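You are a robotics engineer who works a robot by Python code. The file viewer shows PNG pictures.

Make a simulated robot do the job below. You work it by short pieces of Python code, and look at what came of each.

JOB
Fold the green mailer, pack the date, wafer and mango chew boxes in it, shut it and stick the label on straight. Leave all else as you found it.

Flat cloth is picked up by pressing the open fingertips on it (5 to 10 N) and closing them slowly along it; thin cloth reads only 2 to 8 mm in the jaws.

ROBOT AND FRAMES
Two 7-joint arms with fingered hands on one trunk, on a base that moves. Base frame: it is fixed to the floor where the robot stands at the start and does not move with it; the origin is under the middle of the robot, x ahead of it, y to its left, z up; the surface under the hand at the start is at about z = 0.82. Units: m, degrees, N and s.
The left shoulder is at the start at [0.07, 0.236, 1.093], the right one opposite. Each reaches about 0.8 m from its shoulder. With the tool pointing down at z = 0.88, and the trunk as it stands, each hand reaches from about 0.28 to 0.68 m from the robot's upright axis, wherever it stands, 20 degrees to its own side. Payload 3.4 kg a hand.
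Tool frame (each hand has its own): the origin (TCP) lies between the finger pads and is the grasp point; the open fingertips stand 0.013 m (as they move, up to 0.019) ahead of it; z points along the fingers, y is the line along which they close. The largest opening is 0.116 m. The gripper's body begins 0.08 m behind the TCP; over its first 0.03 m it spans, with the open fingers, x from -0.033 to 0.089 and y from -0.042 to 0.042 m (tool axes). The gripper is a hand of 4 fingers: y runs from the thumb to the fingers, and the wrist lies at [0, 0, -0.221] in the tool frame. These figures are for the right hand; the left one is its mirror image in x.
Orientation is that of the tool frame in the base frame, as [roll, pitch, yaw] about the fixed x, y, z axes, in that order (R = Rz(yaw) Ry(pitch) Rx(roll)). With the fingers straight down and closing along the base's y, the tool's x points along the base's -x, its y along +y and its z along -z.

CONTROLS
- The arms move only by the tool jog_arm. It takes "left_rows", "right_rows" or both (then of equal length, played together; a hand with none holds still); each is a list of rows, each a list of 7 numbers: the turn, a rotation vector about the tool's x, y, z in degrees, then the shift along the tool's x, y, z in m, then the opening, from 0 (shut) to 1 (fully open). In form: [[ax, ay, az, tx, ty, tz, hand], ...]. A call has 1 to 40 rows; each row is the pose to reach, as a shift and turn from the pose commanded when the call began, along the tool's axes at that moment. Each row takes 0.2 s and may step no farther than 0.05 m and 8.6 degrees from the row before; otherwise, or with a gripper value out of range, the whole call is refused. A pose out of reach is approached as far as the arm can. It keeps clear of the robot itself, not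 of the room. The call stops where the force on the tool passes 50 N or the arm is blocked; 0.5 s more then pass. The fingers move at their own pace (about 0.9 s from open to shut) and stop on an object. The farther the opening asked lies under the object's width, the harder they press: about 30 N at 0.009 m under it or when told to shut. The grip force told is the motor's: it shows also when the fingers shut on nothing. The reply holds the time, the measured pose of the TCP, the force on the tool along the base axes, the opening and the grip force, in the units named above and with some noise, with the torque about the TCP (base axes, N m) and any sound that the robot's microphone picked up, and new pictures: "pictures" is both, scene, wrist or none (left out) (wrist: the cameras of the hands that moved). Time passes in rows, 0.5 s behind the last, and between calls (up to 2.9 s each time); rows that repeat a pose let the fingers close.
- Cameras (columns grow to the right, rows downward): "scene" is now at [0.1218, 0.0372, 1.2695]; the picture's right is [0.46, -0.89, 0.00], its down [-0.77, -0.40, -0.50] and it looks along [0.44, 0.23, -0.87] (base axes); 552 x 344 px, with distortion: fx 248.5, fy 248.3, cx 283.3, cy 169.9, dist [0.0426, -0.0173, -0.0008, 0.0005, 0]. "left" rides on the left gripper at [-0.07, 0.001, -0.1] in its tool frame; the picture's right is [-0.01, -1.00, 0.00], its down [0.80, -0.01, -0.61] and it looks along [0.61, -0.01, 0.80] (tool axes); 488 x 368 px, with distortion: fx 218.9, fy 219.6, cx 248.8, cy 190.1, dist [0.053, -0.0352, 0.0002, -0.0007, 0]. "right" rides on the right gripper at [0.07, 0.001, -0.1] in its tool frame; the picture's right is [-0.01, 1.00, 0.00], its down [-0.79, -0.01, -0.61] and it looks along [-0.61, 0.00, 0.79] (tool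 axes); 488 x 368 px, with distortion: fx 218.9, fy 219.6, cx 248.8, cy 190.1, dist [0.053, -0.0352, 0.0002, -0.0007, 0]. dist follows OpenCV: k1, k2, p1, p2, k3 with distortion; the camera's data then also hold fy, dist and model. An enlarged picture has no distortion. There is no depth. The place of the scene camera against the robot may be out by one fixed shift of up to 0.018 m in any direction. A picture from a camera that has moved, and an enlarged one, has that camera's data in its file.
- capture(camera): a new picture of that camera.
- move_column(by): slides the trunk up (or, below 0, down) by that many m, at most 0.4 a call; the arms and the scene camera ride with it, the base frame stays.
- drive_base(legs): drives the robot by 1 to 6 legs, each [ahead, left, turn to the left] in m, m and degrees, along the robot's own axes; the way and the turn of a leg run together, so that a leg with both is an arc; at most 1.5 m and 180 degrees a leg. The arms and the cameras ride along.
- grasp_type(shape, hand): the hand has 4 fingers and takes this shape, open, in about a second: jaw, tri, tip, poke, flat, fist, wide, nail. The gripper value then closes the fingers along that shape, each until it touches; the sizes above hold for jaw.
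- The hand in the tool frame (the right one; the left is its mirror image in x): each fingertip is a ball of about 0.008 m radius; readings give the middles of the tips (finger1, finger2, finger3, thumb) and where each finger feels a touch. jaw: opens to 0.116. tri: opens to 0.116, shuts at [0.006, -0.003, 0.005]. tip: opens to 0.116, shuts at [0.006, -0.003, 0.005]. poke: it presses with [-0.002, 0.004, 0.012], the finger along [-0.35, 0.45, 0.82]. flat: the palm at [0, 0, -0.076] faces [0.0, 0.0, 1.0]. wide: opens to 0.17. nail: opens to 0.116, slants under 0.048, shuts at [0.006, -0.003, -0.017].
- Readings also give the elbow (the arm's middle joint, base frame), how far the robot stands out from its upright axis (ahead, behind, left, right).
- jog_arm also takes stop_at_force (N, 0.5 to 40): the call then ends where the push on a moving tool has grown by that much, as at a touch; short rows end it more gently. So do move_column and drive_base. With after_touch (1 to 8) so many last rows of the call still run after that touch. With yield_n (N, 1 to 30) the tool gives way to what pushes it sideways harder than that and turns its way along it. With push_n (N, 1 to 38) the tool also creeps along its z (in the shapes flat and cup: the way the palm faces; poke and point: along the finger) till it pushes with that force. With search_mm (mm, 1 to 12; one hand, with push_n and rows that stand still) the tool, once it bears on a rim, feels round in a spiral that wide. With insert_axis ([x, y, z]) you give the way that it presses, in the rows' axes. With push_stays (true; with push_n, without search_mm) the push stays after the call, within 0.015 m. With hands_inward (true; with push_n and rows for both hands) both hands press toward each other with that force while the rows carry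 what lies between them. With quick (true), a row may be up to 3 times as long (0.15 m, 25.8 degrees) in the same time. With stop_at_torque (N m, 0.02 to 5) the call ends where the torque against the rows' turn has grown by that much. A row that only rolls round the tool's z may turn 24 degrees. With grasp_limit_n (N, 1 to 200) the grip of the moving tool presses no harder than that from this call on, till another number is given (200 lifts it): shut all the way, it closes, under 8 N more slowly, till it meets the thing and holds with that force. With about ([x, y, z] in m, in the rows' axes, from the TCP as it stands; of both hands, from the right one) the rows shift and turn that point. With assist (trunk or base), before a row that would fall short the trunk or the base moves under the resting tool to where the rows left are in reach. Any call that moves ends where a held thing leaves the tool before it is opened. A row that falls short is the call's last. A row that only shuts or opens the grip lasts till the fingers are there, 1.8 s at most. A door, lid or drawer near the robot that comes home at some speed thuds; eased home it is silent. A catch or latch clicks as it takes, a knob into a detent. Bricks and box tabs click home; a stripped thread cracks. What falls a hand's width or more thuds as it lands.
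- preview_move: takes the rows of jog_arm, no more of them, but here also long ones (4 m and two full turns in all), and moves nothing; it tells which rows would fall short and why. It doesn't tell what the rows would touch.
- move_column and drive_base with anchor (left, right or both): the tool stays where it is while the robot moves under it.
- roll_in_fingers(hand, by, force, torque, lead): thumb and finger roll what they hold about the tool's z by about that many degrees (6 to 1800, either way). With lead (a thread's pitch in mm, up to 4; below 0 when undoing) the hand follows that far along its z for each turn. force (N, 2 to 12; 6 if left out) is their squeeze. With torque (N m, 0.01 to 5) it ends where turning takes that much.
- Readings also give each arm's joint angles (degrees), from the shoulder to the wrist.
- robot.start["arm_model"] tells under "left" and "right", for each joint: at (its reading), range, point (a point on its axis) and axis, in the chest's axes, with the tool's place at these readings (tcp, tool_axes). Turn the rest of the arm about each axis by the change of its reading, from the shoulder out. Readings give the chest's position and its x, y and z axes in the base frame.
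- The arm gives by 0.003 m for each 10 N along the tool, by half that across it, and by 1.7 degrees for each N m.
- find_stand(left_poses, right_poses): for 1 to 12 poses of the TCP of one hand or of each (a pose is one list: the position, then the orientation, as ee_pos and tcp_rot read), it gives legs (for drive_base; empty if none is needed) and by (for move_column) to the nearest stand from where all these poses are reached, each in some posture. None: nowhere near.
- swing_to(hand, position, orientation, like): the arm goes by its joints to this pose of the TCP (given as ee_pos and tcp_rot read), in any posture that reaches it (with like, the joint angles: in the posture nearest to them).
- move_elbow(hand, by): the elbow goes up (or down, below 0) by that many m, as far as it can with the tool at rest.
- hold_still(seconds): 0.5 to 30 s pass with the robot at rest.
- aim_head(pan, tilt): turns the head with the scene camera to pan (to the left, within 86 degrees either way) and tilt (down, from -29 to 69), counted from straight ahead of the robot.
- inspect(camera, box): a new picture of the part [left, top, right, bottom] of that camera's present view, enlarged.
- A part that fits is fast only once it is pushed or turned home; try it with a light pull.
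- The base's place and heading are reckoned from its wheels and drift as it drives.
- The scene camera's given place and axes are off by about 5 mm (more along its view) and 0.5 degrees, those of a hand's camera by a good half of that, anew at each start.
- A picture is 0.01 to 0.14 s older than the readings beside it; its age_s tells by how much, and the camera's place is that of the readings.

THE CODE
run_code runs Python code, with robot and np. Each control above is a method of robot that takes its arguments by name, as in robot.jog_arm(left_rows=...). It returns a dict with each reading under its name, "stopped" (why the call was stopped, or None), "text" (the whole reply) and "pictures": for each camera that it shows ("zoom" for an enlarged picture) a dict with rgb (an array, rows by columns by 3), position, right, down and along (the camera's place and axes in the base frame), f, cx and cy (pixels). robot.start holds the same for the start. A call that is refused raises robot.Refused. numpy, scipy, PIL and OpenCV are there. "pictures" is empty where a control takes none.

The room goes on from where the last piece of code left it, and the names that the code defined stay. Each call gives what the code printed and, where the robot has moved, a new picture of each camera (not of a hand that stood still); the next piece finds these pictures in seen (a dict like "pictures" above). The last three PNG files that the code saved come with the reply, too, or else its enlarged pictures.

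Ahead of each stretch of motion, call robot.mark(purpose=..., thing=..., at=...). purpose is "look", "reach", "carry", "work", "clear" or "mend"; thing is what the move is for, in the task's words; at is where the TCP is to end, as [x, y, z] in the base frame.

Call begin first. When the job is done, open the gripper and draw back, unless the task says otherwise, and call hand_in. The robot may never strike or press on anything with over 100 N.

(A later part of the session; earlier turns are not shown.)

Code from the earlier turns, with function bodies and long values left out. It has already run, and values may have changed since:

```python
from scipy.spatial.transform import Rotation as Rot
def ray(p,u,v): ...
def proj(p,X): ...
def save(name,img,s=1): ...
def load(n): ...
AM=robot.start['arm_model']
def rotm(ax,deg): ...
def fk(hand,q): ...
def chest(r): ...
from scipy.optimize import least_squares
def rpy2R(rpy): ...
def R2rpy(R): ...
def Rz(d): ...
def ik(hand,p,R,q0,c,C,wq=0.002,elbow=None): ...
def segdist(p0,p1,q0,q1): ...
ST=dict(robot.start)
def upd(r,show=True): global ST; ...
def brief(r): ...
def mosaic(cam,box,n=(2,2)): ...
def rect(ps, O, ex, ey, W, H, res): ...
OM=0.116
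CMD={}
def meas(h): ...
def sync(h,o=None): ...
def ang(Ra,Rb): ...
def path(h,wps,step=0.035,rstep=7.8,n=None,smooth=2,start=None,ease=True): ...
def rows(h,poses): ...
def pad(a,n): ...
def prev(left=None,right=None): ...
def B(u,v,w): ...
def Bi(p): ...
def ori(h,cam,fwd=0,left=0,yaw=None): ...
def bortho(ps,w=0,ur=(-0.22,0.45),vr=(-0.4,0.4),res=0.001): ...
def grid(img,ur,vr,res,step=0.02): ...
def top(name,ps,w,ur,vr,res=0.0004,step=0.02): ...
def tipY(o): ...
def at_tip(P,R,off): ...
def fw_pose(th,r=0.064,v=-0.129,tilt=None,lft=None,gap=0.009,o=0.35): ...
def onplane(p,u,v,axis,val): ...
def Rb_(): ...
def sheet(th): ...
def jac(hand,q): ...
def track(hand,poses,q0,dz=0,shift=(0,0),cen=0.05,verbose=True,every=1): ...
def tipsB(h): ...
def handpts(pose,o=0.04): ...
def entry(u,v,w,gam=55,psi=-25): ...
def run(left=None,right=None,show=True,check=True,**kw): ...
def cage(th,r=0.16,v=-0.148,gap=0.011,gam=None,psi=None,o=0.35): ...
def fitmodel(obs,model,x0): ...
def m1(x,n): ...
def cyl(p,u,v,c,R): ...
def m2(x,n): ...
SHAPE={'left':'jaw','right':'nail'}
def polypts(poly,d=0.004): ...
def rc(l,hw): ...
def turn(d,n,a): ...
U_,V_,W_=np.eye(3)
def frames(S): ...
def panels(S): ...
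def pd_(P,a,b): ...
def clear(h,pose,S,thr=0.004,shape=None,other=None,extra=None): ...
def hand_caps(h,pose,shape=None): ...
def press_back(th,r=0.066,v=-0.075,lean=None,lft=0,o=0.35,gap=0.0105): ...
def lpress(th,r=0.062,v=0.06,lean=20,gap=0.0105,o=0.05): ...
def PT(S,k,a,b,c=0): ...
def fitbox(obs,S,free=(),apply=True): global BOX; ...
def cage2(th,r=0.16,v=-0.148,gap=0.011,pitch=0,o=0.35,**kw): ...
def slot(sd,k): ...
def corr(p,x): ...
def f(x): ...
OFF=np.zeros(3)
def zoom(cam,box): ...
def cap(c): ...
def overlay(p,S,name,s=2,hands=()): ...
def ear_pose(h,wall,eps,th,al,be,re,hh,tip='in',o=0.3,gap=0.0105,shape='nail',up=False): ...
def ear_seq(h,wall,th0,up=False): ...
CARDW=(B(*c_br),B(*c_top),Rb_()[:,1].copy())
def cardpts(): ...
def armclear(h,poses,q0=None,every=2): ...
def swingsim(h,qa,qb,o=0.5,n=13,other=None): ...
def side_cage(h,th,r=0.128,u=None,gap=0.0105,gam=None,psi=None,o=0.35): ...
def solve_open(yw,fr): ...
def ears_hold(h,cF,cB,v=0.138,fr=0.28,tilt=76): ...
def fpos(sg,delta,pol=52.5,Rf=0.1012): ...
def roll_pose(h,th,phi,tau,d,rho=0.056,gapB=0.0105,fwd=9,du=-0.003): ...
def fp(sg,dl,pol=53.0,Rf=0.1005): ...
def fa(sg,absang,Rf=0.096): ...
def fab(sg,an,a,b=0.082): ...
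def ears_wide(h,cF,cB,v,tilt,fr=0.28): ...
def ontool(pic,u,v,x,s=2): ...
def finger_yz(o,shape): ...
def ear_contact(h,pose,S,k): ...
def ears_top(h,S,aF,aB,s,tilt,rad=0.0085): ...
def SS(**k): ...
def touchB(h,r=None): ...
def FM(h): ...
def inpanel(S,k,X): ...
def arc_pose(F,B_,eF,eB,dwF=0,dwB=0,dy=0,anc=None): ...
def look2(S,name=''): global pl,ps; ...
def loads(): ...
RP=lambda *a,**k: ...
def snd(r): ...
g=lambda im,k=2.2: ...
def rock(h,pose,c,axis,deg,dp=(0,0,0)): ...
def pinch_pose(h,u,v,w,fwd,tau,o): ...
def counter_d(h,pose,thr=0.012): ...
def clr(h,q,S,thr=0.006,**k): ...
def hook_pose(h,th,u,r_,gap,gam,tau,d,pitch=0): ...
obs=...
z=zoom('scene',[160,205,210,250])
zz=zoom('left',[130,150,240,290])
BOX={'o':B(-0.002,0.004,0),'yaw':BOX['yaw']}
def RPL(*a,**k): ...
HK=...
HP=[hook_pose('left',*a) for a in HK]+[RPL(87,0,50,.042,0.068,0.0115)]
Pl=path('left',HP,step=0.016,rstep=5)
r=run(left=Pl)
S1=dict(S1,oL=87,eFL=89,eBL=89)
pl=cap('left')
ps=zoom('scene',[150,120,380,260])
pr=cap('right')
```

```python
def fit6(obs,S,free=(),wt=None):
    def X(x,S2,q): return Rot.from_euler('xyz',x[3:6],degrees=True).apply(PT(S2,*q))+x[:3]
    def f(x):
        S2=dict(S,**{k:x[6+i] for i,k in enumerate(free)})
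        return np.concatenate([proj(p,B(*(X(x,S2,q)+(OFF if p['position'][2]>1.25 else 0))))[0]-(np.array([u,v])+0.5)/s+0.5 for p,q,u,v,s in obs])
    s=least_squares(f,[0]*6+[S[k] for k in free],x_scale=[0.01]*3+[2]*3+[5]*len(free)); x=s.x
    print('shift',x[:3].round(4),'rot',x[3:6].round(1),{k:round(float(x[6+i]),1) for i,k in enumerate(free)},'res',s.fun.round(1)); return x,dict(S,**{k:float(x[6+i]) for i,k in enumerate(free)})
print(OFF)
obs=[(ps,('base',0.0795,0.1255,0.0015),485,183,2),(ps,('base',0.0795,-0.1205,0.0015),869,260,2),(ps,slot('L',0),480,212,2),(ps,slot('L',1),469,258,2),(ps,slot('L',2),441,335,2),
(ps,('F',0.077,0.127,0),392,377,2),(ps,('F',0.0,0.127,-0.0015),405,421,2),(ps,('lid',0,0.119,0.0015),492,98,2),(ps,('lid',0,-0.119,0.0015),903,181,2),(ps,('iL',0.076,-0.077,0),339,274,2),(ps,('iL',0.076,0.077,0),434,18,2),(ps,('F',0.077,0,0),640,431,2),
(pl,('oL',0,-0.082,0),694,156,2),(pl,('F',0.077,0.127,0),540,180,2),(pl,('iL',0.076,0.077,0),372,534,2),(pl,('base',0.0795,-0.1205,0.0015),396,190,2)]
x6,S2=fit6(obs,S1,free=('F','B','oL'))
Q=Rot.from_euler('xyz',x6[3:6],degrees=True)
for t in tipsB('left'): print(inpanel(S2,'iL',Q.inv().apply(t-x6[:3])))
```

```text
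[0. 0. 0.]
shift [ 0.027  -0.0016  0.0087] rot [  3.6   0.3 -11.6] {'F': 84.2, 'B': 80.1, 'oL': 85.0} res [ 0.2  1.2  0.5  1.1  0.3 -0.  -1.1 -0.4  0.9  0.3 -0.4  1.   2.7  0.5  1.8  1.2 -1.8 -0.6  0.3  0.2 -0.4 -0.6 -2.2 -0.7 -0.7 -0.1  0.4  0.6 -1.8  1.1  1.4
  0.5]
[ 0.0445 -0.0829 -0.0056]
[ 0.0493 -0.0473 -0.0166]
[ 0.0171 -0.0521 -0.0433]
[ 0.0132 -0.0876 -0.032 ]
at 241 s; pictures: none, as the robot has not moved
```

```python
def relpose(h,pose,off,yaw=0,fwd=0,dp=(0,0,0)):
    p,R,o=pose; c=p+R@np.array(off); k=np.sign(R[:,1]@(Rb_()@(-V_+W_)))
    R2=Rz(yaw)@R@rotm([0,1,0],fwd*(1 if h=='left' else -1)*1.0)
    return (c+Rb_()@np.array(dp)-R2@np.array(off),R2,o)
off=[-0.019,0.02,0.005]
def tipsP(q,h='left'):
    p,R,o=q; t=finger_yz(o,SHAPE[h])[2]; s=1 if h=='right' else -1
    return np.array([Bi(p+R@np.array([s*x,sy*t[0],t[1]])) for x,sy in ((0.019,1),(-0.019,1),(-0.019,-1),(0.019,-1))])
print(tipsP(CMD['left']).round(4))
for f in (15,-15):
    q=relpose('left',CMD['left'],off,-14,f,(-0.003,0.014,-0.010)); print(f,tipsP(q).round(4)[:2],(Rb_().T@q[1][:,2]).round(2))
```

```text
[[-0.0218  0.1473  0.1533]
 [ 0.0158  0.1518  0.1571]
 [ 0.0158  0.1788  0.1249]
 [-0.0218  0.1743  0.1211]]
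15 [[-0.0249  0.1613  0.1433]
 [ 0.0116  0.1644  0.1532]] [ 0.23 -0.78 -0.59]
-15 [[-0.0249  0.1613  0.1433]
 [ 0.011   0.1492  0.1407]] [-0.29 -0.71 -0.64]
at 241 s; pictures: none, as the robot has not moved
```

```python
q=relpose('left',CMD['left'],off,-15,-15,(-0.006,0.012,-0.012)); print(tipsP(q).round(4))
print(clr('left',q,dict(S1,oL=80),thr=0.03)); P=path('left',[q],rstep=4); armclear('left',P)
robot.mark(purpose='mend',thing='green mailer: free the fingertip from the left panel edge',at=[float(x) for x in q[0]])
r=run(left=P); snd(r); print(FM('left'),touchB('left'),FM('right'))
pl=cap('left'); ps=zoom('scene',[150,120,380,260]); overlay(ps,dict(S1,oL=80),'a_scene.png')
```

```text
[[-0.0279  0.1593  0.1413]
 [ 0.0078  0.1466  0.1387]
 [ 0.0148  0.1726  0.1065]
 [-0.0209  0.1854  0.1091]]
f2dist/iL:-7.1 f1tip/iL:-4.7 f1dist/iL:-3.7 f2tip/iL:-2.0 f2prox/iL:12.7 f3tip/iL:14.3 f1prox/iL:20.0 || counter 
card clearance [132, 111, 93, 78, 70, 70]
t=244.3 stopped=None
 left: p=[0.2657, 0.1686, 0.9454] rpy=[129.8, 3.4, -1.1] F=[-0.5, 2.0, 0.1] M=[0.0, 0.0, 0.02] open=0.0248 grip=0.1 q=[28.4, 45.6, -40.3, 85.8, 102.5, -85.8, -88.8] elb=[-0.0214, 0.3419, 1.134]
 right: p=[0.3676, -0.108, 0.8443] rpy=[-174.4, 33.1, -159.4] F=[2.5, 1.0, 15.9] M=[0.2, 0.12, -0.29] open=0.0164 grip=19.7 q=[49.5, 40.1, -101.2, 111.4, 9.8, -74.0, 3.5] elb=[0.2835, -0.409, 1.1537]
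 left_touch: [None, [0.0235, 0.022, 0.0127], None, None]
 right_touch: [[0.0201, 0.0095, 0.0036], [-0.0176, 0.0025, 0.0009], [-0.0191, -0.0081, 0.0018], [0.017, -0.0019, 0.0008]]
 left joints allow a turn about the tool's z of: [80.0, -260.0]
  err left [-1.4 -0.4 -1.7] 0.5
SOUND: []
(array([0.2, 2.1, 0.1]), array([0.  , 0.  , 0.02])) [None, array([0.0081, 0.1391, 0.1328]), None, None] (array([ 2.7,  0.2, 15.9]), array([ 0.23,  0.05, -0.29]))
at 244 s; pictures: scene, left, a_scene.png
```

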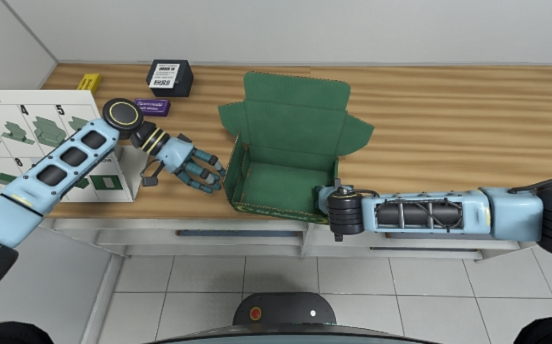

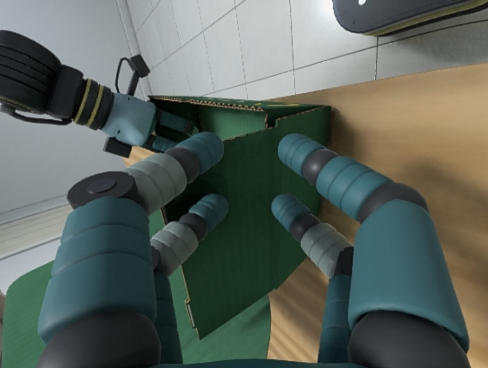

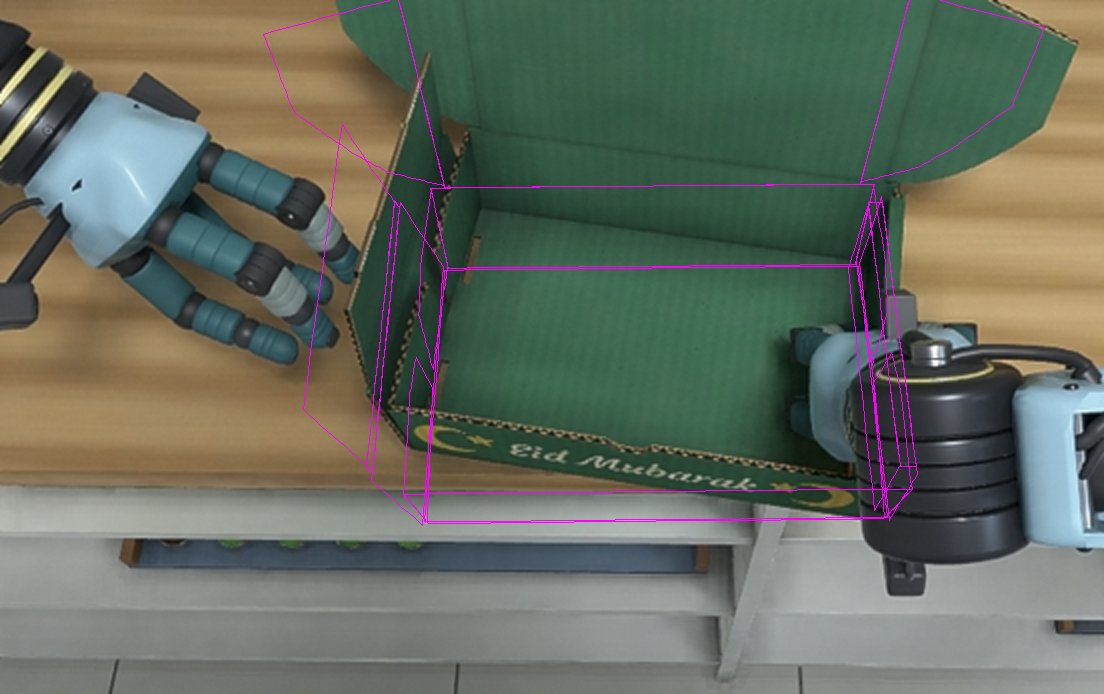

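```python
obs=[(ps,('base',0.0795,0.1255,0.0015),481,209,2),(ps,('base',0.0795,-0.1205,0.0015),866,262,2),(ps,slot('L',0),477,236,2),(ps,slot('L',1),468,283,2),(ps,slot('L',2),445,361,2),
(ps,('F',0.077,0.127,0),390,407,2),(ps,('F',0.0,0.127,-0.0015),411,448,2),(ps,('lid',0,0.119,0.0015),478,129,2),(ps,('lid',0,-0.119,0.0015),892,181,2),(ps,('iL',0.076,-0.077,0),348,313,2),(ps,('iL',0.076,0.077,0),428,54,2),(ps,('F',0.077,0,0),634,445,2),
(pl,('oL',0,-0.082,0),330,107,1),(pl,('F',0.077,0.127,0),269,114,1),(pl,('iL',0.076,0.077,0),199,340,1)]
x6,S2=fit6(obs,S1,free=('F','B','oL'))
Q=Rot.from_euler('xyz',x6[3:6],degrees=True)
for t in tipsB('left'): print(inpanel(S2,'iL',Q.inv().apply(t-x6[:3])))
for t in touchB('right'): print(Q.inv().apply(t-x6[:3]).round(4))
```

```text
shift [ 0.0239 -0.002  -0.001 ] rot [-0.1 -0.5 -9.8] {'F': 85.7, 'B': 81.5, 'oL': 88.4} res [ 0.3 -0.1  0.3  0.1  0.4 -0.3 -1.1 -1.   0.1 -0.4 -0.  -1.3  2.8 -0.4  1.7 -0.3 -2.8  0.7 -1.2  0.5 -0.4 -0.9 -1.5 -1.8  0.9 -0.2 -1.4 -1.8  0.3 -1.8]
[ 0.0542 -0.0788 -0.0161]
[ 0.0517 -0.0417 -0.01  ]
[ 0.019  -0.0397 -0.0366]
[ 0.0222 -0.0764 -0.0431]
[-0.0158 -0.119   0.0104]
[ 0.0149 -0.1194  0.0336]
[ 0.0183 -0.1296  0.0345]
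[-0.013  -0.1297  0.0154]
at 244 s; pictures: none, as the robot has not moved
```

```python
BOXold=dict(BOX); 
_card_w=np.array([B(*x) for x in cardpts()])
BOX={'o':B(x6[0],x6[1],0),'yaw':float(BOX['yaw']+x6[5])}; print(BOX)
print(np.abs(np.array([B(*x) for x in cardpts()])-_card_w).max())
S1=dict(S1,F=85,B=82,oL=88)
q1=hook_pose('left',84,-0.012,0.139,0.0105,-5,50,0.042,0); q2=RPL(87,0,50,.042,0.054,0.011,fwd=7)
for q,th in ((q1,84),(q2,87)): print(tipsP(q).round(3)[:2].tolist(),clr('left',q,dict(S1,oL=th),thr=0.012))
P=path('left',[q1,q2],step=0.012,rstep=4); armclear('left',P)
robot.mark(purpose='mend',thing='green mailer: fingers to the middle of the left inner wall',at=[float(x) for x in q2[0]])
r=run(left=P); snd(r); print(FM('left'),touchB('left'),FM('right'))
pl=cap('left'); ps=zoom('scene',[150,120,380,260]); overlay(ps,dict(S1,oL=87),'a_scene.png')
```

```text
{'o': array([0.3488, 0.0155, 0.82  ]), 'yaw': 8.618749327927382}
3.3306690738754696e-16
[[-0.05, 0.158, 0.141], [-0.012, 0.155, 0.139]] f2tip/iL:1.1 f1tip/iL:3.3 f2dist/iL:3.7 f1dist/iL:5.7 || counter 
[[-0.022, 0.147, 0.14], [0.016, 0.15, 0.143]] f1tip/iL:-0.1 f1dist/iL:3.0 f2tip/iL:3.2 f2dist/iL:6.3 || counter 
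card clearance [68, 57, 64, 72, 72]
t=246.3 stopped=None
 left: p=[0.3179, 0.1777, 0.9475] rpy=[129.4, -4.4, 13.9] F=[0.3, 0.5, 0.0] M=[-0.04, 0.01, -0.01] open=0.0246 grip=0.1 q=[25.0, 46.0, -36.8, 87.7, 100.7, -70.3, -85.1] elb=[-0.0342, 0.3399, 1.1266]
 right: p=[0.3676, -0.108, 0.8443] rpy=[-174.5, 33.1, -159.4] F=[1.3, 1.4, 15.0] M=[0.22, 0.08, -0.35] open=0.0163 grip=20.5 q=[49.5, 40.1, -101.2, 111.3, 9.8, -73.9, 3.5] elb=[0.2835, -0.409, 1.1537]
 left_touch: [[-0.023, 0.0229, 0.0141], None, None, None]
 right_touch: [[0.0197, 0.0088, 0.0026], [-0.0178, 0.0017, 0.0009], [-0.0188, -0.0077, 0.0018], [0.0163, -0.002, 0.0004]]
 left joints allow a turn about the tool's z of: [80.0, -260.0]
  err left [-2.5 -1.  -0.8] 0.4
SOUND: []
(array([0.4, 0.4, 0. ]), array([-0.04,  0.02, -0.01])) [array([-0.0274,  0.1375,  0.1345]), None, None, None] (array([ 1.5,  1.2, 15. ]), array([ 0.23,  0.05, -0.35]))
at 246 s; pictures: scene, left, a_scene.png
```

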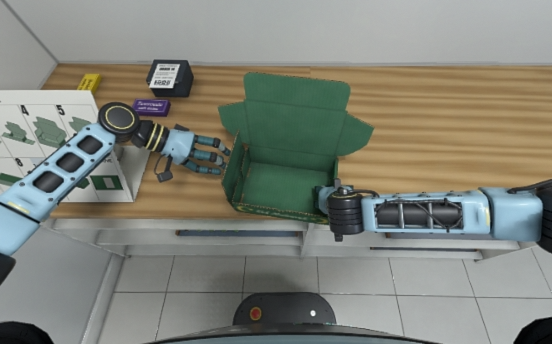

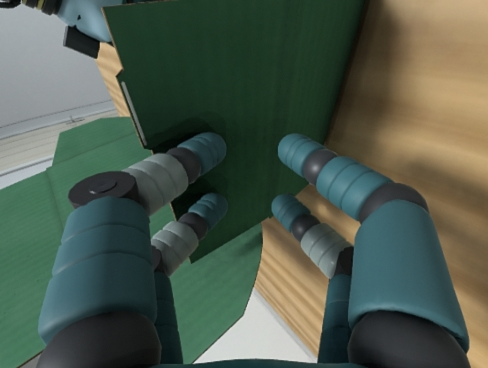

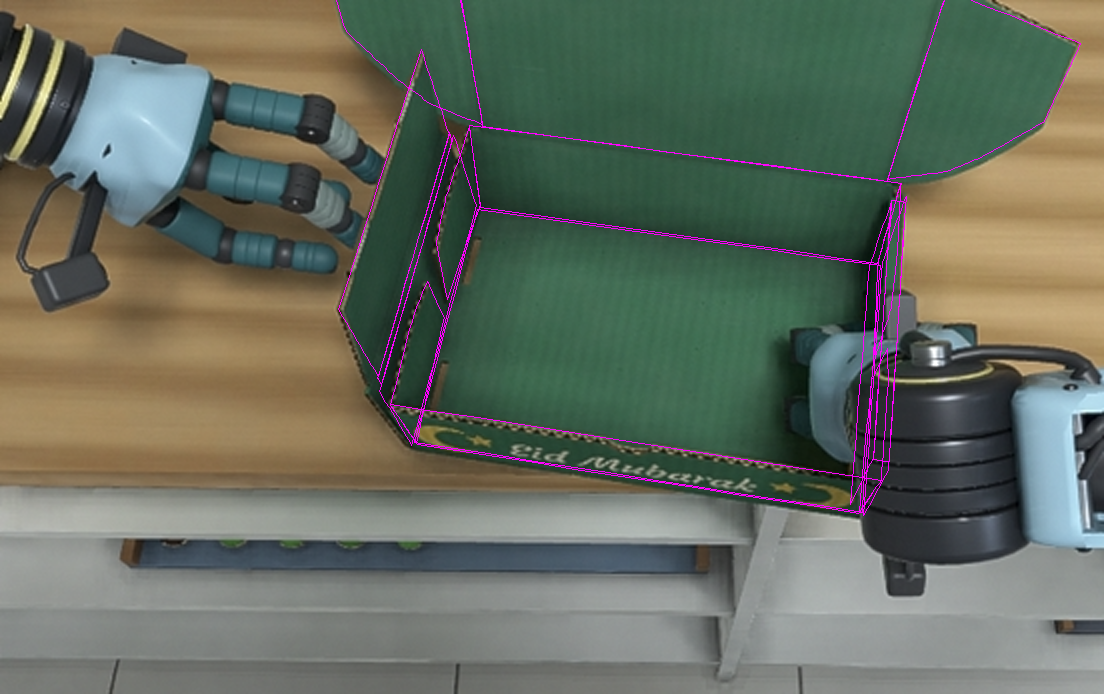

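```python
LL=[(90,0,49,.042,.054,.0115),(90,20,42,.05,.054,.012),(90,45,30,.062,.054,.0125),(90,70,21,.076,.054,.013),(90,90,17,.082,.054,.013),(90,110,8,.081,.053,.0125),(90,138,0,.067,.053,.0115)]
oth=hand_caps('right',meas('right')+(0.05,))
for a in LL:
    q=RPL(*a); print(a[:2],Bi(q[0]).round(3),round(q[2],2),clear('left',q,dict(S1,oL=a[0],iL=a[1]),thr=0.008,other=oth))
P=path('left',[RPL(*a) for a in LL],step=0.009,rstep=4.5); armclear('left',P); print(len(P))
robot.mark(purpose='work',thing='green mailer: roll the left inner wall over the ears',at=[float(x) for x in P[-1][0]])
r=run(left=P); snd(r); print(FM('left'),touchB('left'),FM('right'))
S1=dict(S1,oL=90,iL=135)
pl=cap('left'); ps=zoom('scene',[150,120,380,260]); overlay(ps,S1,'a_scene.png')
```

```text
(90, 0) [-0.004  0.159  0.129] 0.15 f1tip/iL:-0.2 f1dist/iL:3.3 f2tip/iL:4.3 f2dist/iL:7.7
(90, 20) [-0.004  0.143  0.13 ] 0.2 f1tip/iL:-0.6 f2tip/iL:4.6 f1dist/iL:5.9
(90, 45) [-0.004  0.126  0.123] 0.27 f1tip/iL:-0.9 f2tip/iL:4.7
(90, 70) [-0.004  0.115  0.107] 0.35 f1tip/iL:-1.1 f2tip/iL:4.8
(90, 90) [-0.004  0.11   0.089] 0.39 f1tip/iL:-1.3 f2tip/iL:4.4 thtip/oL:6.9
(90, 110) [-0.004  0.109  0.076] 0.38 f1tip/iL:-0.9 f2tip/iL:4.4
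(90, 138) [-0.004  0.112  0.055] 0.3 f1tip/iL:-0.5 f2tip/iL:3.5 thtip/oL:5.7 f3tip/oL:5.8 f3tip/eBL:7.5 thtip/eFL:7.6
card clearance [80, 118, 157, 194, 212, 222, 230, 233, 233]
15
t=250.0 stopped=None
 left: p=[0.3274, 0.1225, 0.8761] rpy=[179.8, -9.1, 8.4] F=[0.2, -3.3, 0.7] M=[-0.06, 0.03, 0.04] open=0.0474 grip=0.1 q=[39.0, 30.4, -65.7, 97.4, 40.8, -83.0, -42.0] elb=[0.044, 0.2927, 1.1178]
 right: p=[0.3675, -0.1083, 0.8442] rpy=[-174.6, 33.1, -159.4] F=[2.2, 2.4, 14.4] M=[0.21, 0.17, -0.26] open=0.0163 grip=20.0 q=[49.5, 40.0, -101.2, 111.3, 9.8, -73.9, 3.5] elb=[0.2835, -0.409, 1.1537]
 left_touch: [[-0.0196, 0.0321, 0.009], None, None, None]
 right_touch: [[0.0201, 0.009, 0.0041], [-0.0181, 0.0024, 0.0008], [-0.0187, -0.0082, 0.0018], [0.0181, -0.0023, 0.001]]
 left joints allow a turn about the tool's z of: [150.0, -230.0]
  err left [-0.9 -2.8  1.1] 0.3
SOUND: []
(array([-0.3, -3.3,  0.7]), array([-0.05,  0.04,  0.04])) [array([-0.0232,  0.077 ,  0.0442]), None, None, None] (array([ 2.5,  2. , 14.4]), array([ 0.23,  0.14, -0.26]))
at 250 s; pictures: scene, left, a_scene.png
```

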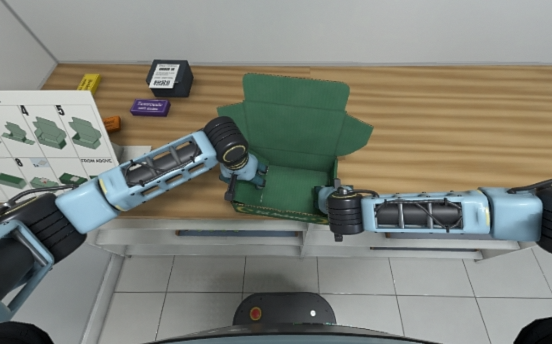

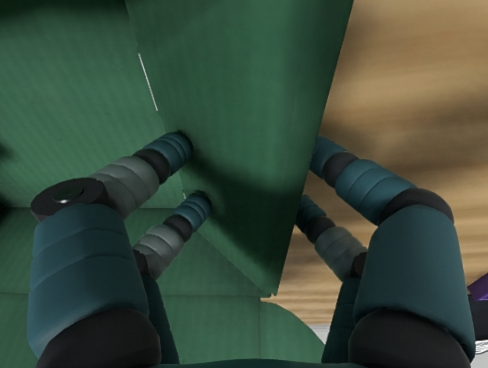

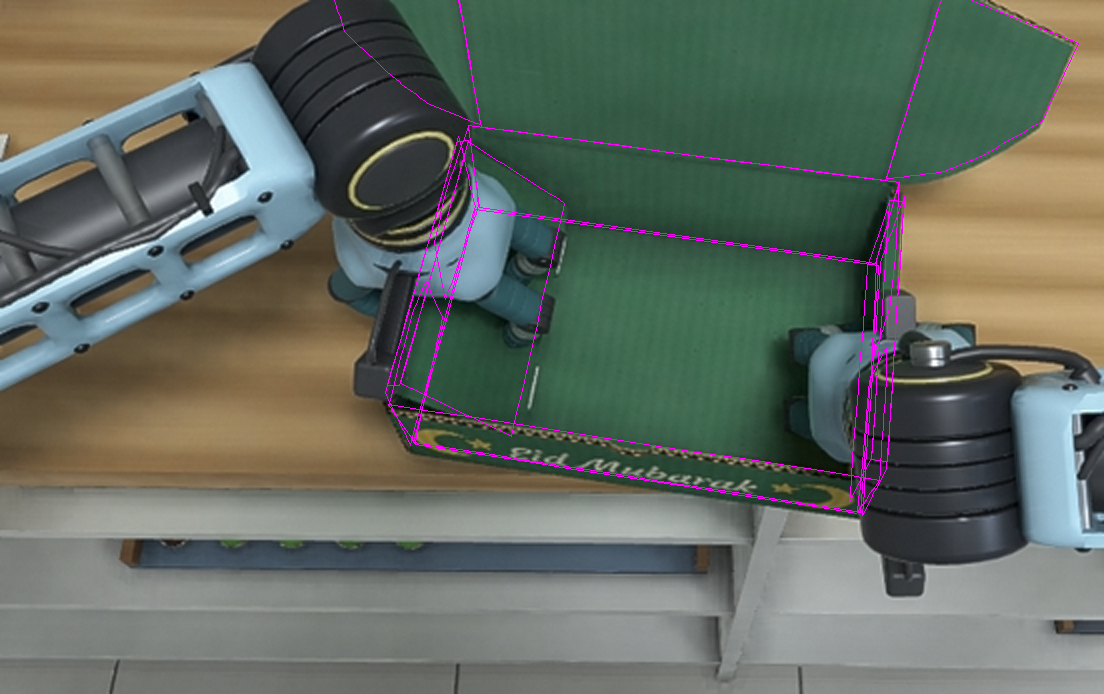

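```python
def sh(q,du=0,dv=0,dw=0): return (q[0]+Rb_()@np.array([du,dv,dw]),q[1],q[2])
oL=0.055
W=[sh(RPL(90,160,-7,.048,.054,.011),dv=0.001),sh(RPL(90,178,-7,.030,.054,.0105),dv=0.002)]
P=path('left',W,step=0.005,rstep=3,n=6)
PP=[pinch_pose('left',-0.020,0.128,0.022,14,-6,oL),pinch_pose('left',-0.016,0.128,0.017,30,-5,oL),pinch_pose('left',-0.015,0.128,0.013,31,-5,oL)]
P+=path('left',PP,step=0.004,rstep=4,start=P[-1])
print(len(P),clear('left',P[-1],dict(S1,iL=180),thr=0.006,other=oth))
robot.mark(purpose='work',thing='green mailer: press the left inner wall out against the ears',at=[float(x) for x in P[-1][0]])
r=run(left=P,grasp_limit_n=7); snd(r); print(FM('left'),touchB('left'),FM('right'),tipsB('left').round(4))
S1=dict(S1,iL=180); z1=zoom('scene',[215,150,290,220]); save('b1.png',g(z1['rgb']),2)
```

```text
14 f1tip/iL:-2.7 palm/iL:-1.6 palm/sL:-1.6 f2tip/iL:-1.1 palm/oL:-0.9 f1tip/base:-0.7 f3tip/oL:-0.2
t=253.4 stopped=None
 left: p=[0.3274, 0.1348, 0.8509] rpy=[-175.1, -31.1, 6.0] F=[-2.0, -9.8, 13.5] M=[-0.35, 0.13, 0.08] open=0.0256 grip=6.8 q=[30.9, 36.9, -73.0, 105.2, 10.7, -68.2, -28.2] elb=[-0.0034, 0.3067, 1.1073]
 right: p=[0.3674, -0.1084, 0.8443] rpy=[-174.9, 33.3, -159.5] F=[3.2, 5.3, 13.7] M=[0.22, 0.17, -0.35] open=0.0152 grip=20.3 q=[49.5, 39.8, -101.1, 110.9, 10.0, -73.7, 3.4] elb=[0.2847, -0.4082, 1.1521]
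 left_touch: [[-0.0193, 0.0184, 0.0035], [0.0164, 0.0115, 0.0048], [0.019, -0.0105, 0.0023], [-0.0188, -0.0078, 0.0017]]
 right_touch: [[0.0196, 0.0102, 0.0028], [-0.0177, 0.0025, 0.0003], [-0.0191, -0.0086, 0.0011], [0.0179, -0.0021, 0.0019]]
 left joints allow a turn about the tool's z of: [200.0, -210.0]
  err left [-2.1 -6.1  5.6] 0.8
SOUND: []
(array([-3.4, -9.4, 13.5]), array([-0.33,  0.18,  0.08])) [array([-0.018 ,  0.1038,  0.0166]), array([0.0132, 0.1094, 0.0344]), array([0.0142, 0.1311, 0.0395]), array([-0.0185,  0.1298,  0.0203])] (array([ 4. ,  4.8, 13.7]), array([ 0.24,  0.14, -0.35])) [[-0.0186  0.099   0.0166]
 [ 0.0146  0.1038  0.0371]
 [ 0.0144  0.1362  0.0388]
 [-0.0182  0.137   0.021 ]]
at 253 s; pictures: scene, left, b1.png
```

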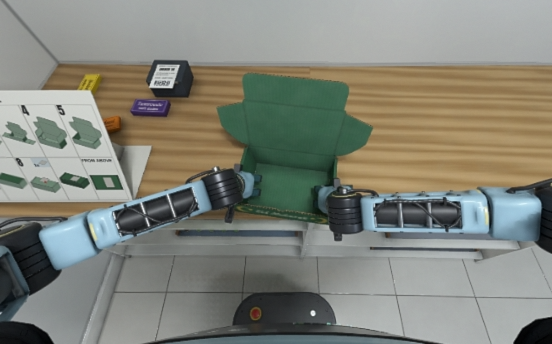

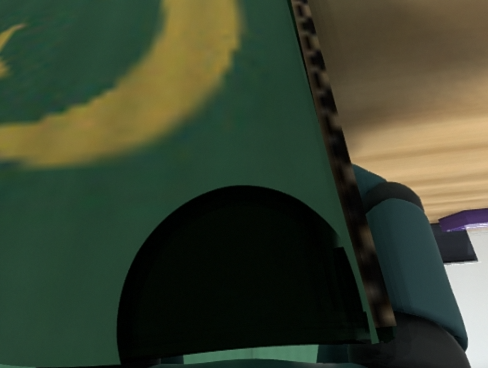

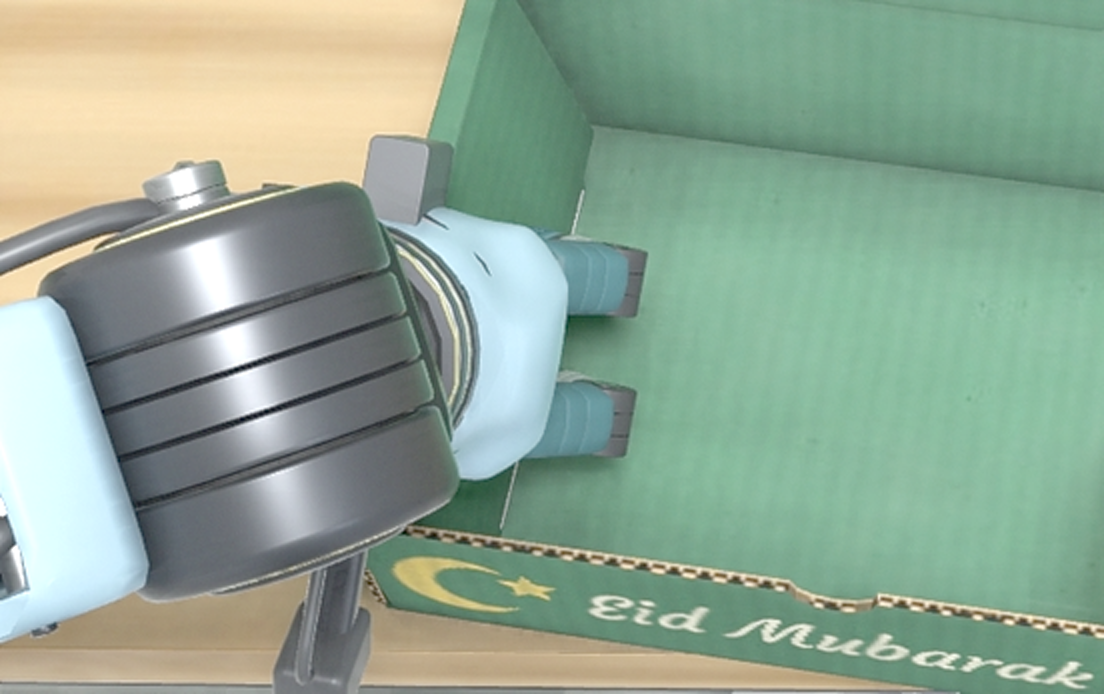

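```python
q=pinch_pose('left',-0.016,0.127,0.0225,30,-5,0.04)
P=path('left',[q],n=3,ease=False); P+=[P[-1]]
robot.mark(purpose='work',thing='green mailer: press the left inner wall out against the ears',at=[float(x) for x in P[-1][0]])
r=run(left=P,grasp_limit_n=20); snd(r); print(FM('left'),touchB('left'),FM('right'),tipsB('left').round(4))
z1=zoom('scene',[215,150,290,220]); save('b1.png',g(z1['rgb']),2)
```

```text
t=254.9 stopped=None
 left: p=[0.3272, 0.1385, 0.8552] rpy=[-174.4, -30.2, 5.8] F=[-1.5, -1.0, -1.4] M=[-0.03, 0.0, 0.05] open=0.0174 grip=20.2 q=[31.5, 36.9, -72.7, 105.8, 11.9, -70.0, -28.9] elb=[0.0006, 0.3094, 1.1044]
 right: p=[0.3677, -0.1088, 0.8446] rpy=[-174.8, 33.0, -159.7] F=[1.7, 1.2, 15.1] M=[0.38, 0.19, -0.35] open=0.0152 grip=19.4 q=[49.5, 40.2, -101.1, 111.4, 9.9, -73.6, 3.6] elb=[0.2818, -0.4108, 1.1496]
 left_touch: [[-0.0189, 0.007, 0.0019], [0.018, 0.0039, 0.0019], [0.0189, -0.0049, 0.0011], [-0.017, -0.0028, 0.001]]
 right_touch: [[0.0211, 0.0102, 0.0044], [-0.0178, 0.0019, 0.001], [-0.0195, -0.0083, 0.0025], [0.018, -0.0021, 0.0017]]
 left joints allow a turn about the tool's z of: [200.0, -210.0]
  err left [-1.7 -1.3  0.6] 0.4
SOUND: []
(array([-1.6, -0.8, -1.4]), array([-0.03,  0.  ,  0.05])) [array([-0.0183,  0.1189,  0.0235]), array([0.0136, 0.1204, 0.0423]), array([0.014 , 0.1291, 0.0442]), array([-0.0171,  0.1285,  0.026 ])] (array([ 1.9,  0.9, 15.1]), array([ 0.4 ,  0.13, -0.35])) [[-0.0184  0.115   0.0242]
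 [ 0.0148  0.1143  0.0421]
 [ 0.0142  0.1347  0.0444]
 [-0.0192  0.1345  0.0258]]
at 255 s; pictures: scene, left, b1.png
```

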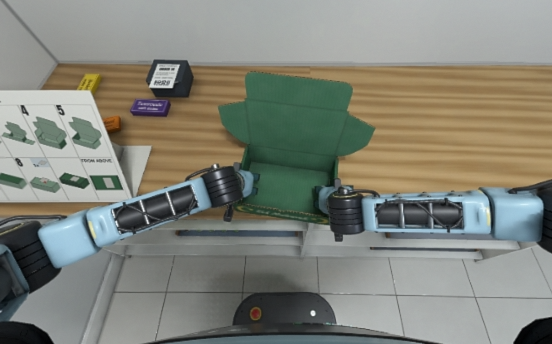

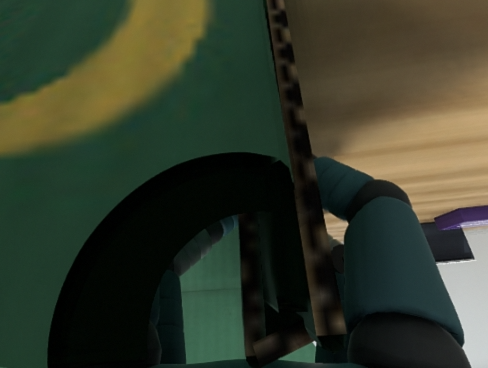

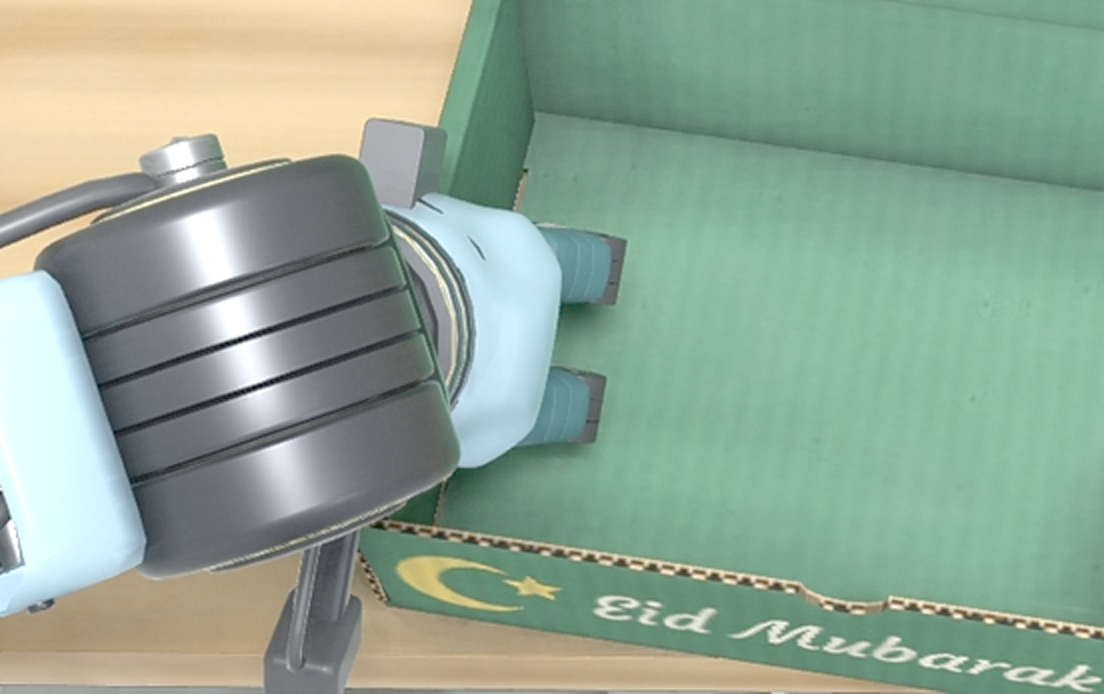

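```python
PP=[pinch_pose('left',-0.017,0.127,0.0125,31,-5,0.04),pinch_pose('left',-0.015,0.127,0.0085,35,-6,0.04),pinch_pose('left',-0.0135,0.127,0.007,38,-6,0.04)]
P=path('left',PP,step=0.003,rstep=1.2); print(len(P))
robot.mark(purpose='work',thing='green mailer: press the top of the left inner wall down with the palm',at=[float(x) for x in P[-1][0]])
r=run(left=P,grasp_limit_n=7); snd(r); print(FM('left'),touchB('left'),FM('right'),tipsB('left').round(4))
z1=zoom('scene',[215,150,290,220]); save('b1.png',g(z1['rgb']),2)
```

```text
11
t=258.0 stopped=None
 left: p=[0.3287, 0.1372, 0.8469] rpy=[-172.8, -35.7, 4.5] F=[3.3, 2.7, 18.7] M=[-0.3, 1.57, 0.14] open=0.0168 grip=7.2 q=[28.8, 37.1, -74.1, 105.2, 2.6, -66.5, -25.0] elb=[-0.0097, 0.305, 1.1014]
 right: p=[0.3675, -0.1087, 0.8445] rpy=[-174.6, 33.1, -159.4] F=[1.6, 2.4, 14.8] M=[0.16, 0.19, -0.37] open=0.0152 grip=20.5 q=[49.5, 39.9, -101.1, 111.1, 10.0, -73.9, 3.4] elb=[0.2825, -0.4082, 1.1525]
 left_touch: [[-0.0197, 0.0047, 0.0025], [0.0182, 0.0025, 0.002], [0.0191, -0.0059, 0.0031], [-0.0175, -0.0039, 0.0023]]
 right_touch: [[0.0208, 0.0089, 0.003], [-0.0182, 0.0023, 0.0011], [-0.0182, -0.0076, 0.0019], [0.0179, -0.0024, 0.0024]]
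 left joints allow a turn about the tool's z of: [200.0, -200.0]
 heard: click, click
  err left [-0.9 -2.3  5.9] 2.1
SOUND: ['heard: click, click']
(array([ 3.7,  2.2, 18.7]), array([-0.06,  1.6 ,  0.14])) [array([-0.0161,  0.1201,  0.0129]), array([0.0143, 0.12  , 0.0357]), array([0.0157, 0.1284, 0.0361]), array([-0.0145,  0.1285,  0.0152])] (array([ 1.9,  2.1, 14.8]), array([ 0.19,  0.16, -0.37])) [[-0.0156  0.1132  0.0136]
 [ 0.0152  0.1125  0.0353]
 [ 0.0154  0.1341  0.0373]
 [-0.016   0.1357  0.0156]]
at 258 s; pictures: scene, left, b1.png
```

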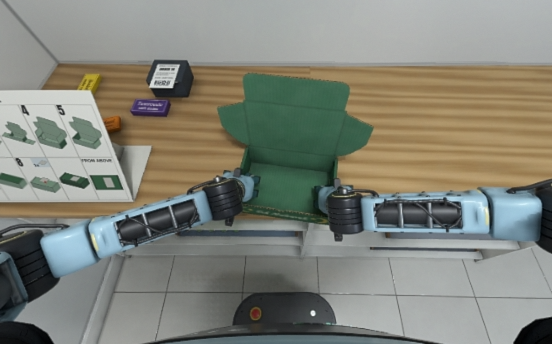

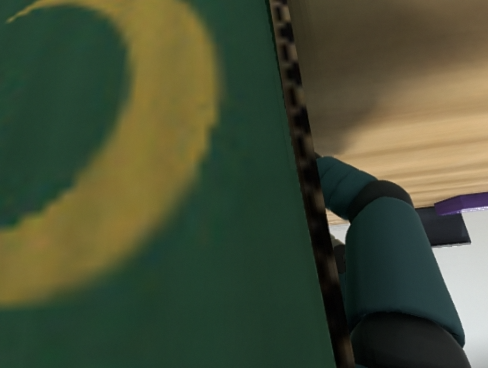

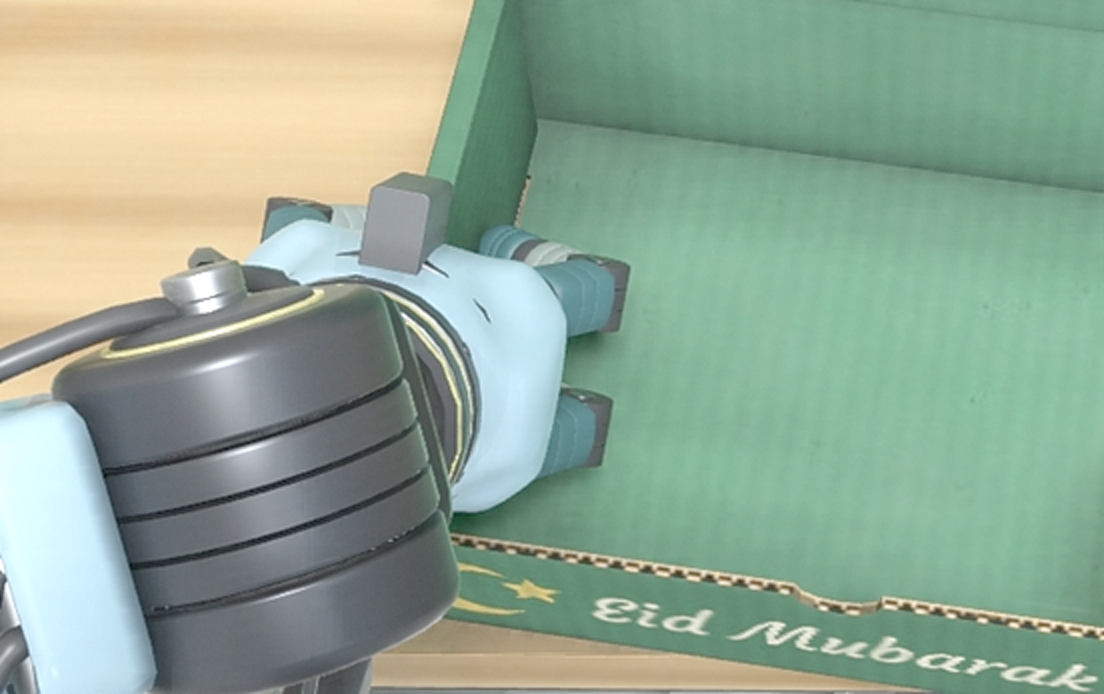

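```python
CF={'o':np.array(BOXold['o']),'yaw':18.3}   # counter frame: u ahead, v left
def C_(u,v,w=0): return CF['o']+Rz(CF['yaw'])@np.array([u,v,w])
def Ci(p): return Rz(CF['yaw']).T@(np.array(p)-CF['o'])
def onC(p,u,v,w,s=1):
    o,d=ray(p,(u+0.5)/s-0.5,(v+0.5)/s-0.5); return Ci(o+d*(0.82+w-o[2])/d[2])
z1=zoom('scene',[60,55,200,145]); save('b1.png',z1['rgb'],2.5)
ps=cap('scene'); save('b2.png',ps['rgb'],2)
print(ST['stands out'],Ci([ST['robot x, y, heading'][0],ST['robot x, y, heading'][1],0.82]),Ci(ps['position']),[Ci(x).round(3) for x in CARDW[:2]])
```

```text
[0.489, 0.263, 0.447, 0.455] [-0.4133  0.0032  0.    ] [-0.2813  0.0083  0.6611] [array([-0.007,  0.431,  0.005]), array([0.15 , 0.429, 0.264])]
at 258 s; pictures: b1.png, b2.png
```

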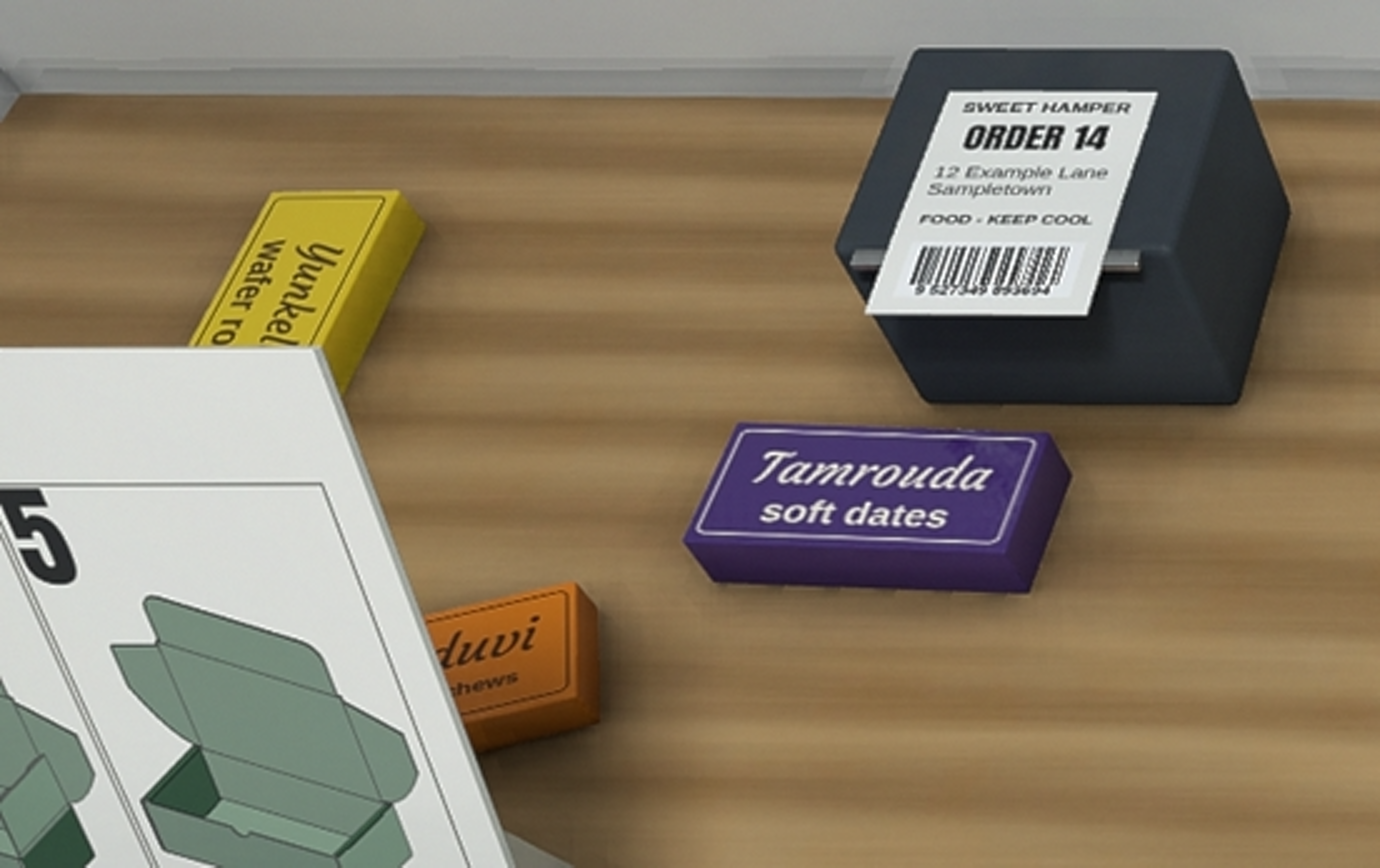

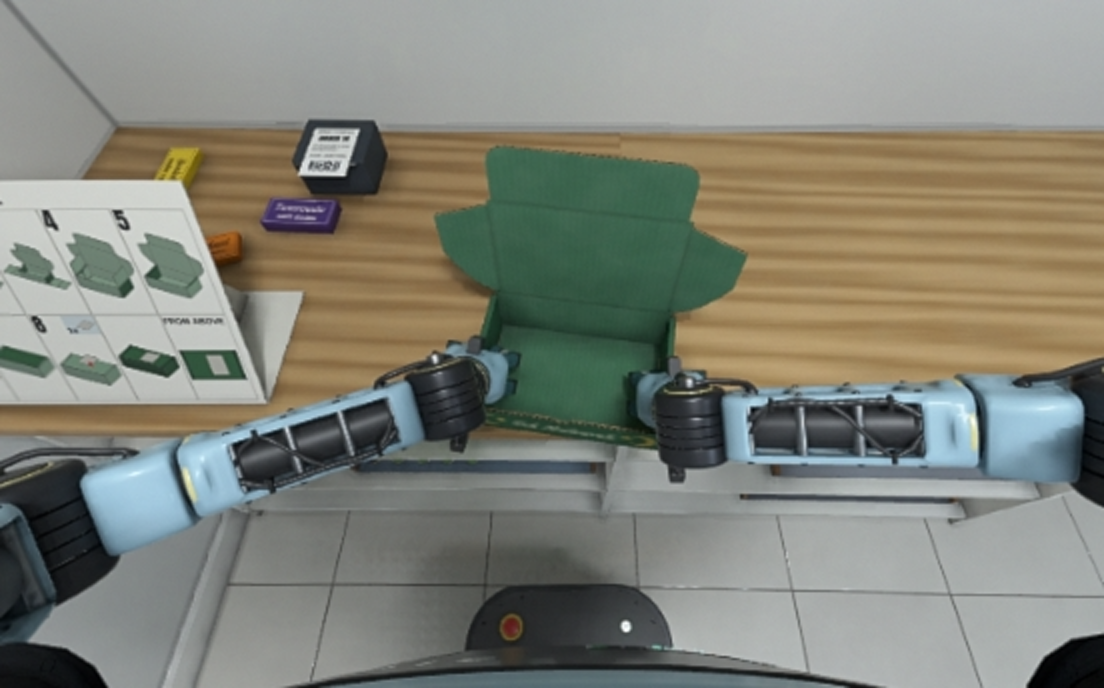

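```python
def height(p,bot,topp,s):
    b=onC(p,*bot,0,s); hs=np.linspace(0,0.2,401); d=[np.linalg.norm(onC(p,*topp,h,s)[:2]-b[:2]) for h in hs]; i=int(np.argmin(d)); return b.round(4),round(hs[i],4),round(d[i],4)
s=2.5
print('dates',height(z1,(1031,593),(1008,553),s),height(z1,(715,582),(683,541),s),height(z1,(1072,474),(1051,433),s))
print([onC(z1,*uv,0.03,s).round(4).tolist() for uv in [(738,423),(1051,433),(1008,553),(683,541)]])
print('mango',height(z1,(600,720),(574,697),s),height(z1,(598,608),(576,582),s))
print([onC(z1,*uv,0.022,s).round(4).tolist() for uv in [(576,582),(574,697),(428,616),(465,726)]])
print('wafer',height(z1,(426,227),(399,190),s)); print([onC(z1,*uv,0.03,s).round(4).tolist() for uv in [(273,191),(399,190),(190,345),(322,350)]])
print('disp',height(z1,(1238,403),(1174,250),s),height(z1,(927,402),(835,247),s),height(z1,(1290,213),(1230,50),s))
print('label',[onC(z1,*uv,0.11,s).round(4).tolist() for uv in [(950,92),(1157,93),(1087,315),(866,313)]])
print('counter back',onC(ps,300,128,0,2),onC(ps,118,127,0,2),'left edge',onC(ps,82,178,0,2))
print('floor: base front',onC(ps,568,586,-0.82+0.22,2),onC(ps,568,586,-0.82+0.3,2),'shelf foot',onC(ps,400,513,-0.82,2),onC(ps,250,510,-0.82,2),'left wall foot',onC(ps,232,585,-0.82,2),onC(ps,190,670,-0.82,2))
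print('card foot',[onC(ps,*uv,0.003,2).round(3).tolist() for uv in [(303,292),(268,402)]])
```

```text
dates (array([0.3065, 0.4068, 0.    ]), np.float64(0.0205), np.float64(0.0003)) (array([0.3128, 0.5218, 0.    ]), np.float64(0.0215), np.float64(0.0003)) (array([0.364 , 0.4044, 0.    ]), np.float64(0.0205), np.float64(0.0004))
[[0.3606, 0.5116, 0.03], [0.3546, 0.3981, 0.03], [0.298, 0.4007, 0.03], [0.3047, 0.5149, 0.03]]
mango (array([0.2504, 0.5438, 0.    ]), np.float64(0.0135), np.float64(0.0013)) (array([0.301 , 0.5601, 0.    ]), np.float64(0.0135), np.float64(0.0002))
[[0.2935, 0.5531, 0.022], [0.2426, 0.5378, 0.022], [0.2786, 0.5993, 0.022], [0.2306, 0.5704, 0.022]]
wafer (array([0.4992, 0.6898, 0.    ]), np.float64(0.0175), np.float64(0.0005))
[[0.4845, 0.7246, 0.03], [0.4845, 0.6763, 0.03], [0.4019, 0.724, 0.03], [0.3988, 0.6745, 0.03]]
disp (array([0.3996, 0.3494, 0.    ]), np.float64(0.0715), np.float64(0.0013)) (array([0.4013, 0.467 , 0.    ]), np.float64(0.073), np.float64(0.0001)) (array([0.5037, 0.3473, 0.    ]), np.float64(0.074), np.float64(0.001))
label [[0.4351, 0.4185, 0.11], [0.4338, 0.3469, 0.11], [0.3259, 0.3484, 0.11], [0.3276, 0.42, 0.11]]
counter back [0.5807 0.5323 0.    ] [0.5815 0.885  0.    ] left edge [0.441  0.8905 0.    ]
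floor: base front [-0.2067  0.0089 -0.6   ] [-0.2115  0.0089 -0.52  ] shelf foot [-0.0034  0.4853 -0.82  ] [ 0.0116  0.9092 -0.82  ] left wall foot [-0.1786  0.8966 -0.82  ] [-0.3645  0.9373 -0.82  ]
card foot [[0.184, 0.428, 0.003], [-0.005, 0.429, 0.003]]
at 258 s; pictures: none, as the robot has not moved
```

```python
p,R,P,A=fk('left',ST['left_joint angles']); print(P.round(3),np.linalg.norm(P[3]-P[1]),np.linalg.norm(P[5]-P[3])); c,C=chest(ST); print(Ci(c),Ci(C@P[1]+c))
print(AM['left']['range'])
lab=[onC(z1,*uv,0.076,2.5).round(4) for uv in [(950,92),(1157,93),(1087,315),(866,313)]]; print(lab)
print([onC(z1,*uv,0.0175,2.5).round(4).tolist() for uv in [(273,191),(399,190),(190,345),(322,350)]])
```

```text
[[ 0.068  0.168  0.   ]
 [ 0.068  0.235  0.001]
 [ 0.099  0.284 -0.057]
 [ 0.188  0.378 -0.201]
 [ 0.242  0.302 -0.241]
 [ 0.324  0.116 -0.278]
 [ 0.357  0.115 -0.322]] 0.27502003432188094 0.304874186728811
[-0.4133  0.0054  0.4837] [-0.3467  0.2403  0.4841]
[[-66.0, 170.0], [-23.0, 147.0], [-147.0, 147.0], [2.0, 144.0], [-164.0, 164.0], [-115.0, 115.0], [-172.0, 172.0]]
[array([0.4793, 0.4438, 0.076 ]), array([0.4779, 0.3678, 0.076 ]), array([0.3634, 0.3694, 0.076 ]), array([0.3651, 0.4454, 0.076 ])]
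[[0.4996, 0.7388, 0.0175], [0.4997, 0.6896, 0.0175], [0.4154, 0.7381, 0.0175], [0.4123, 0.6877, 0.0175]]
at 258 s; pictures: none, as the robot has not moved
```

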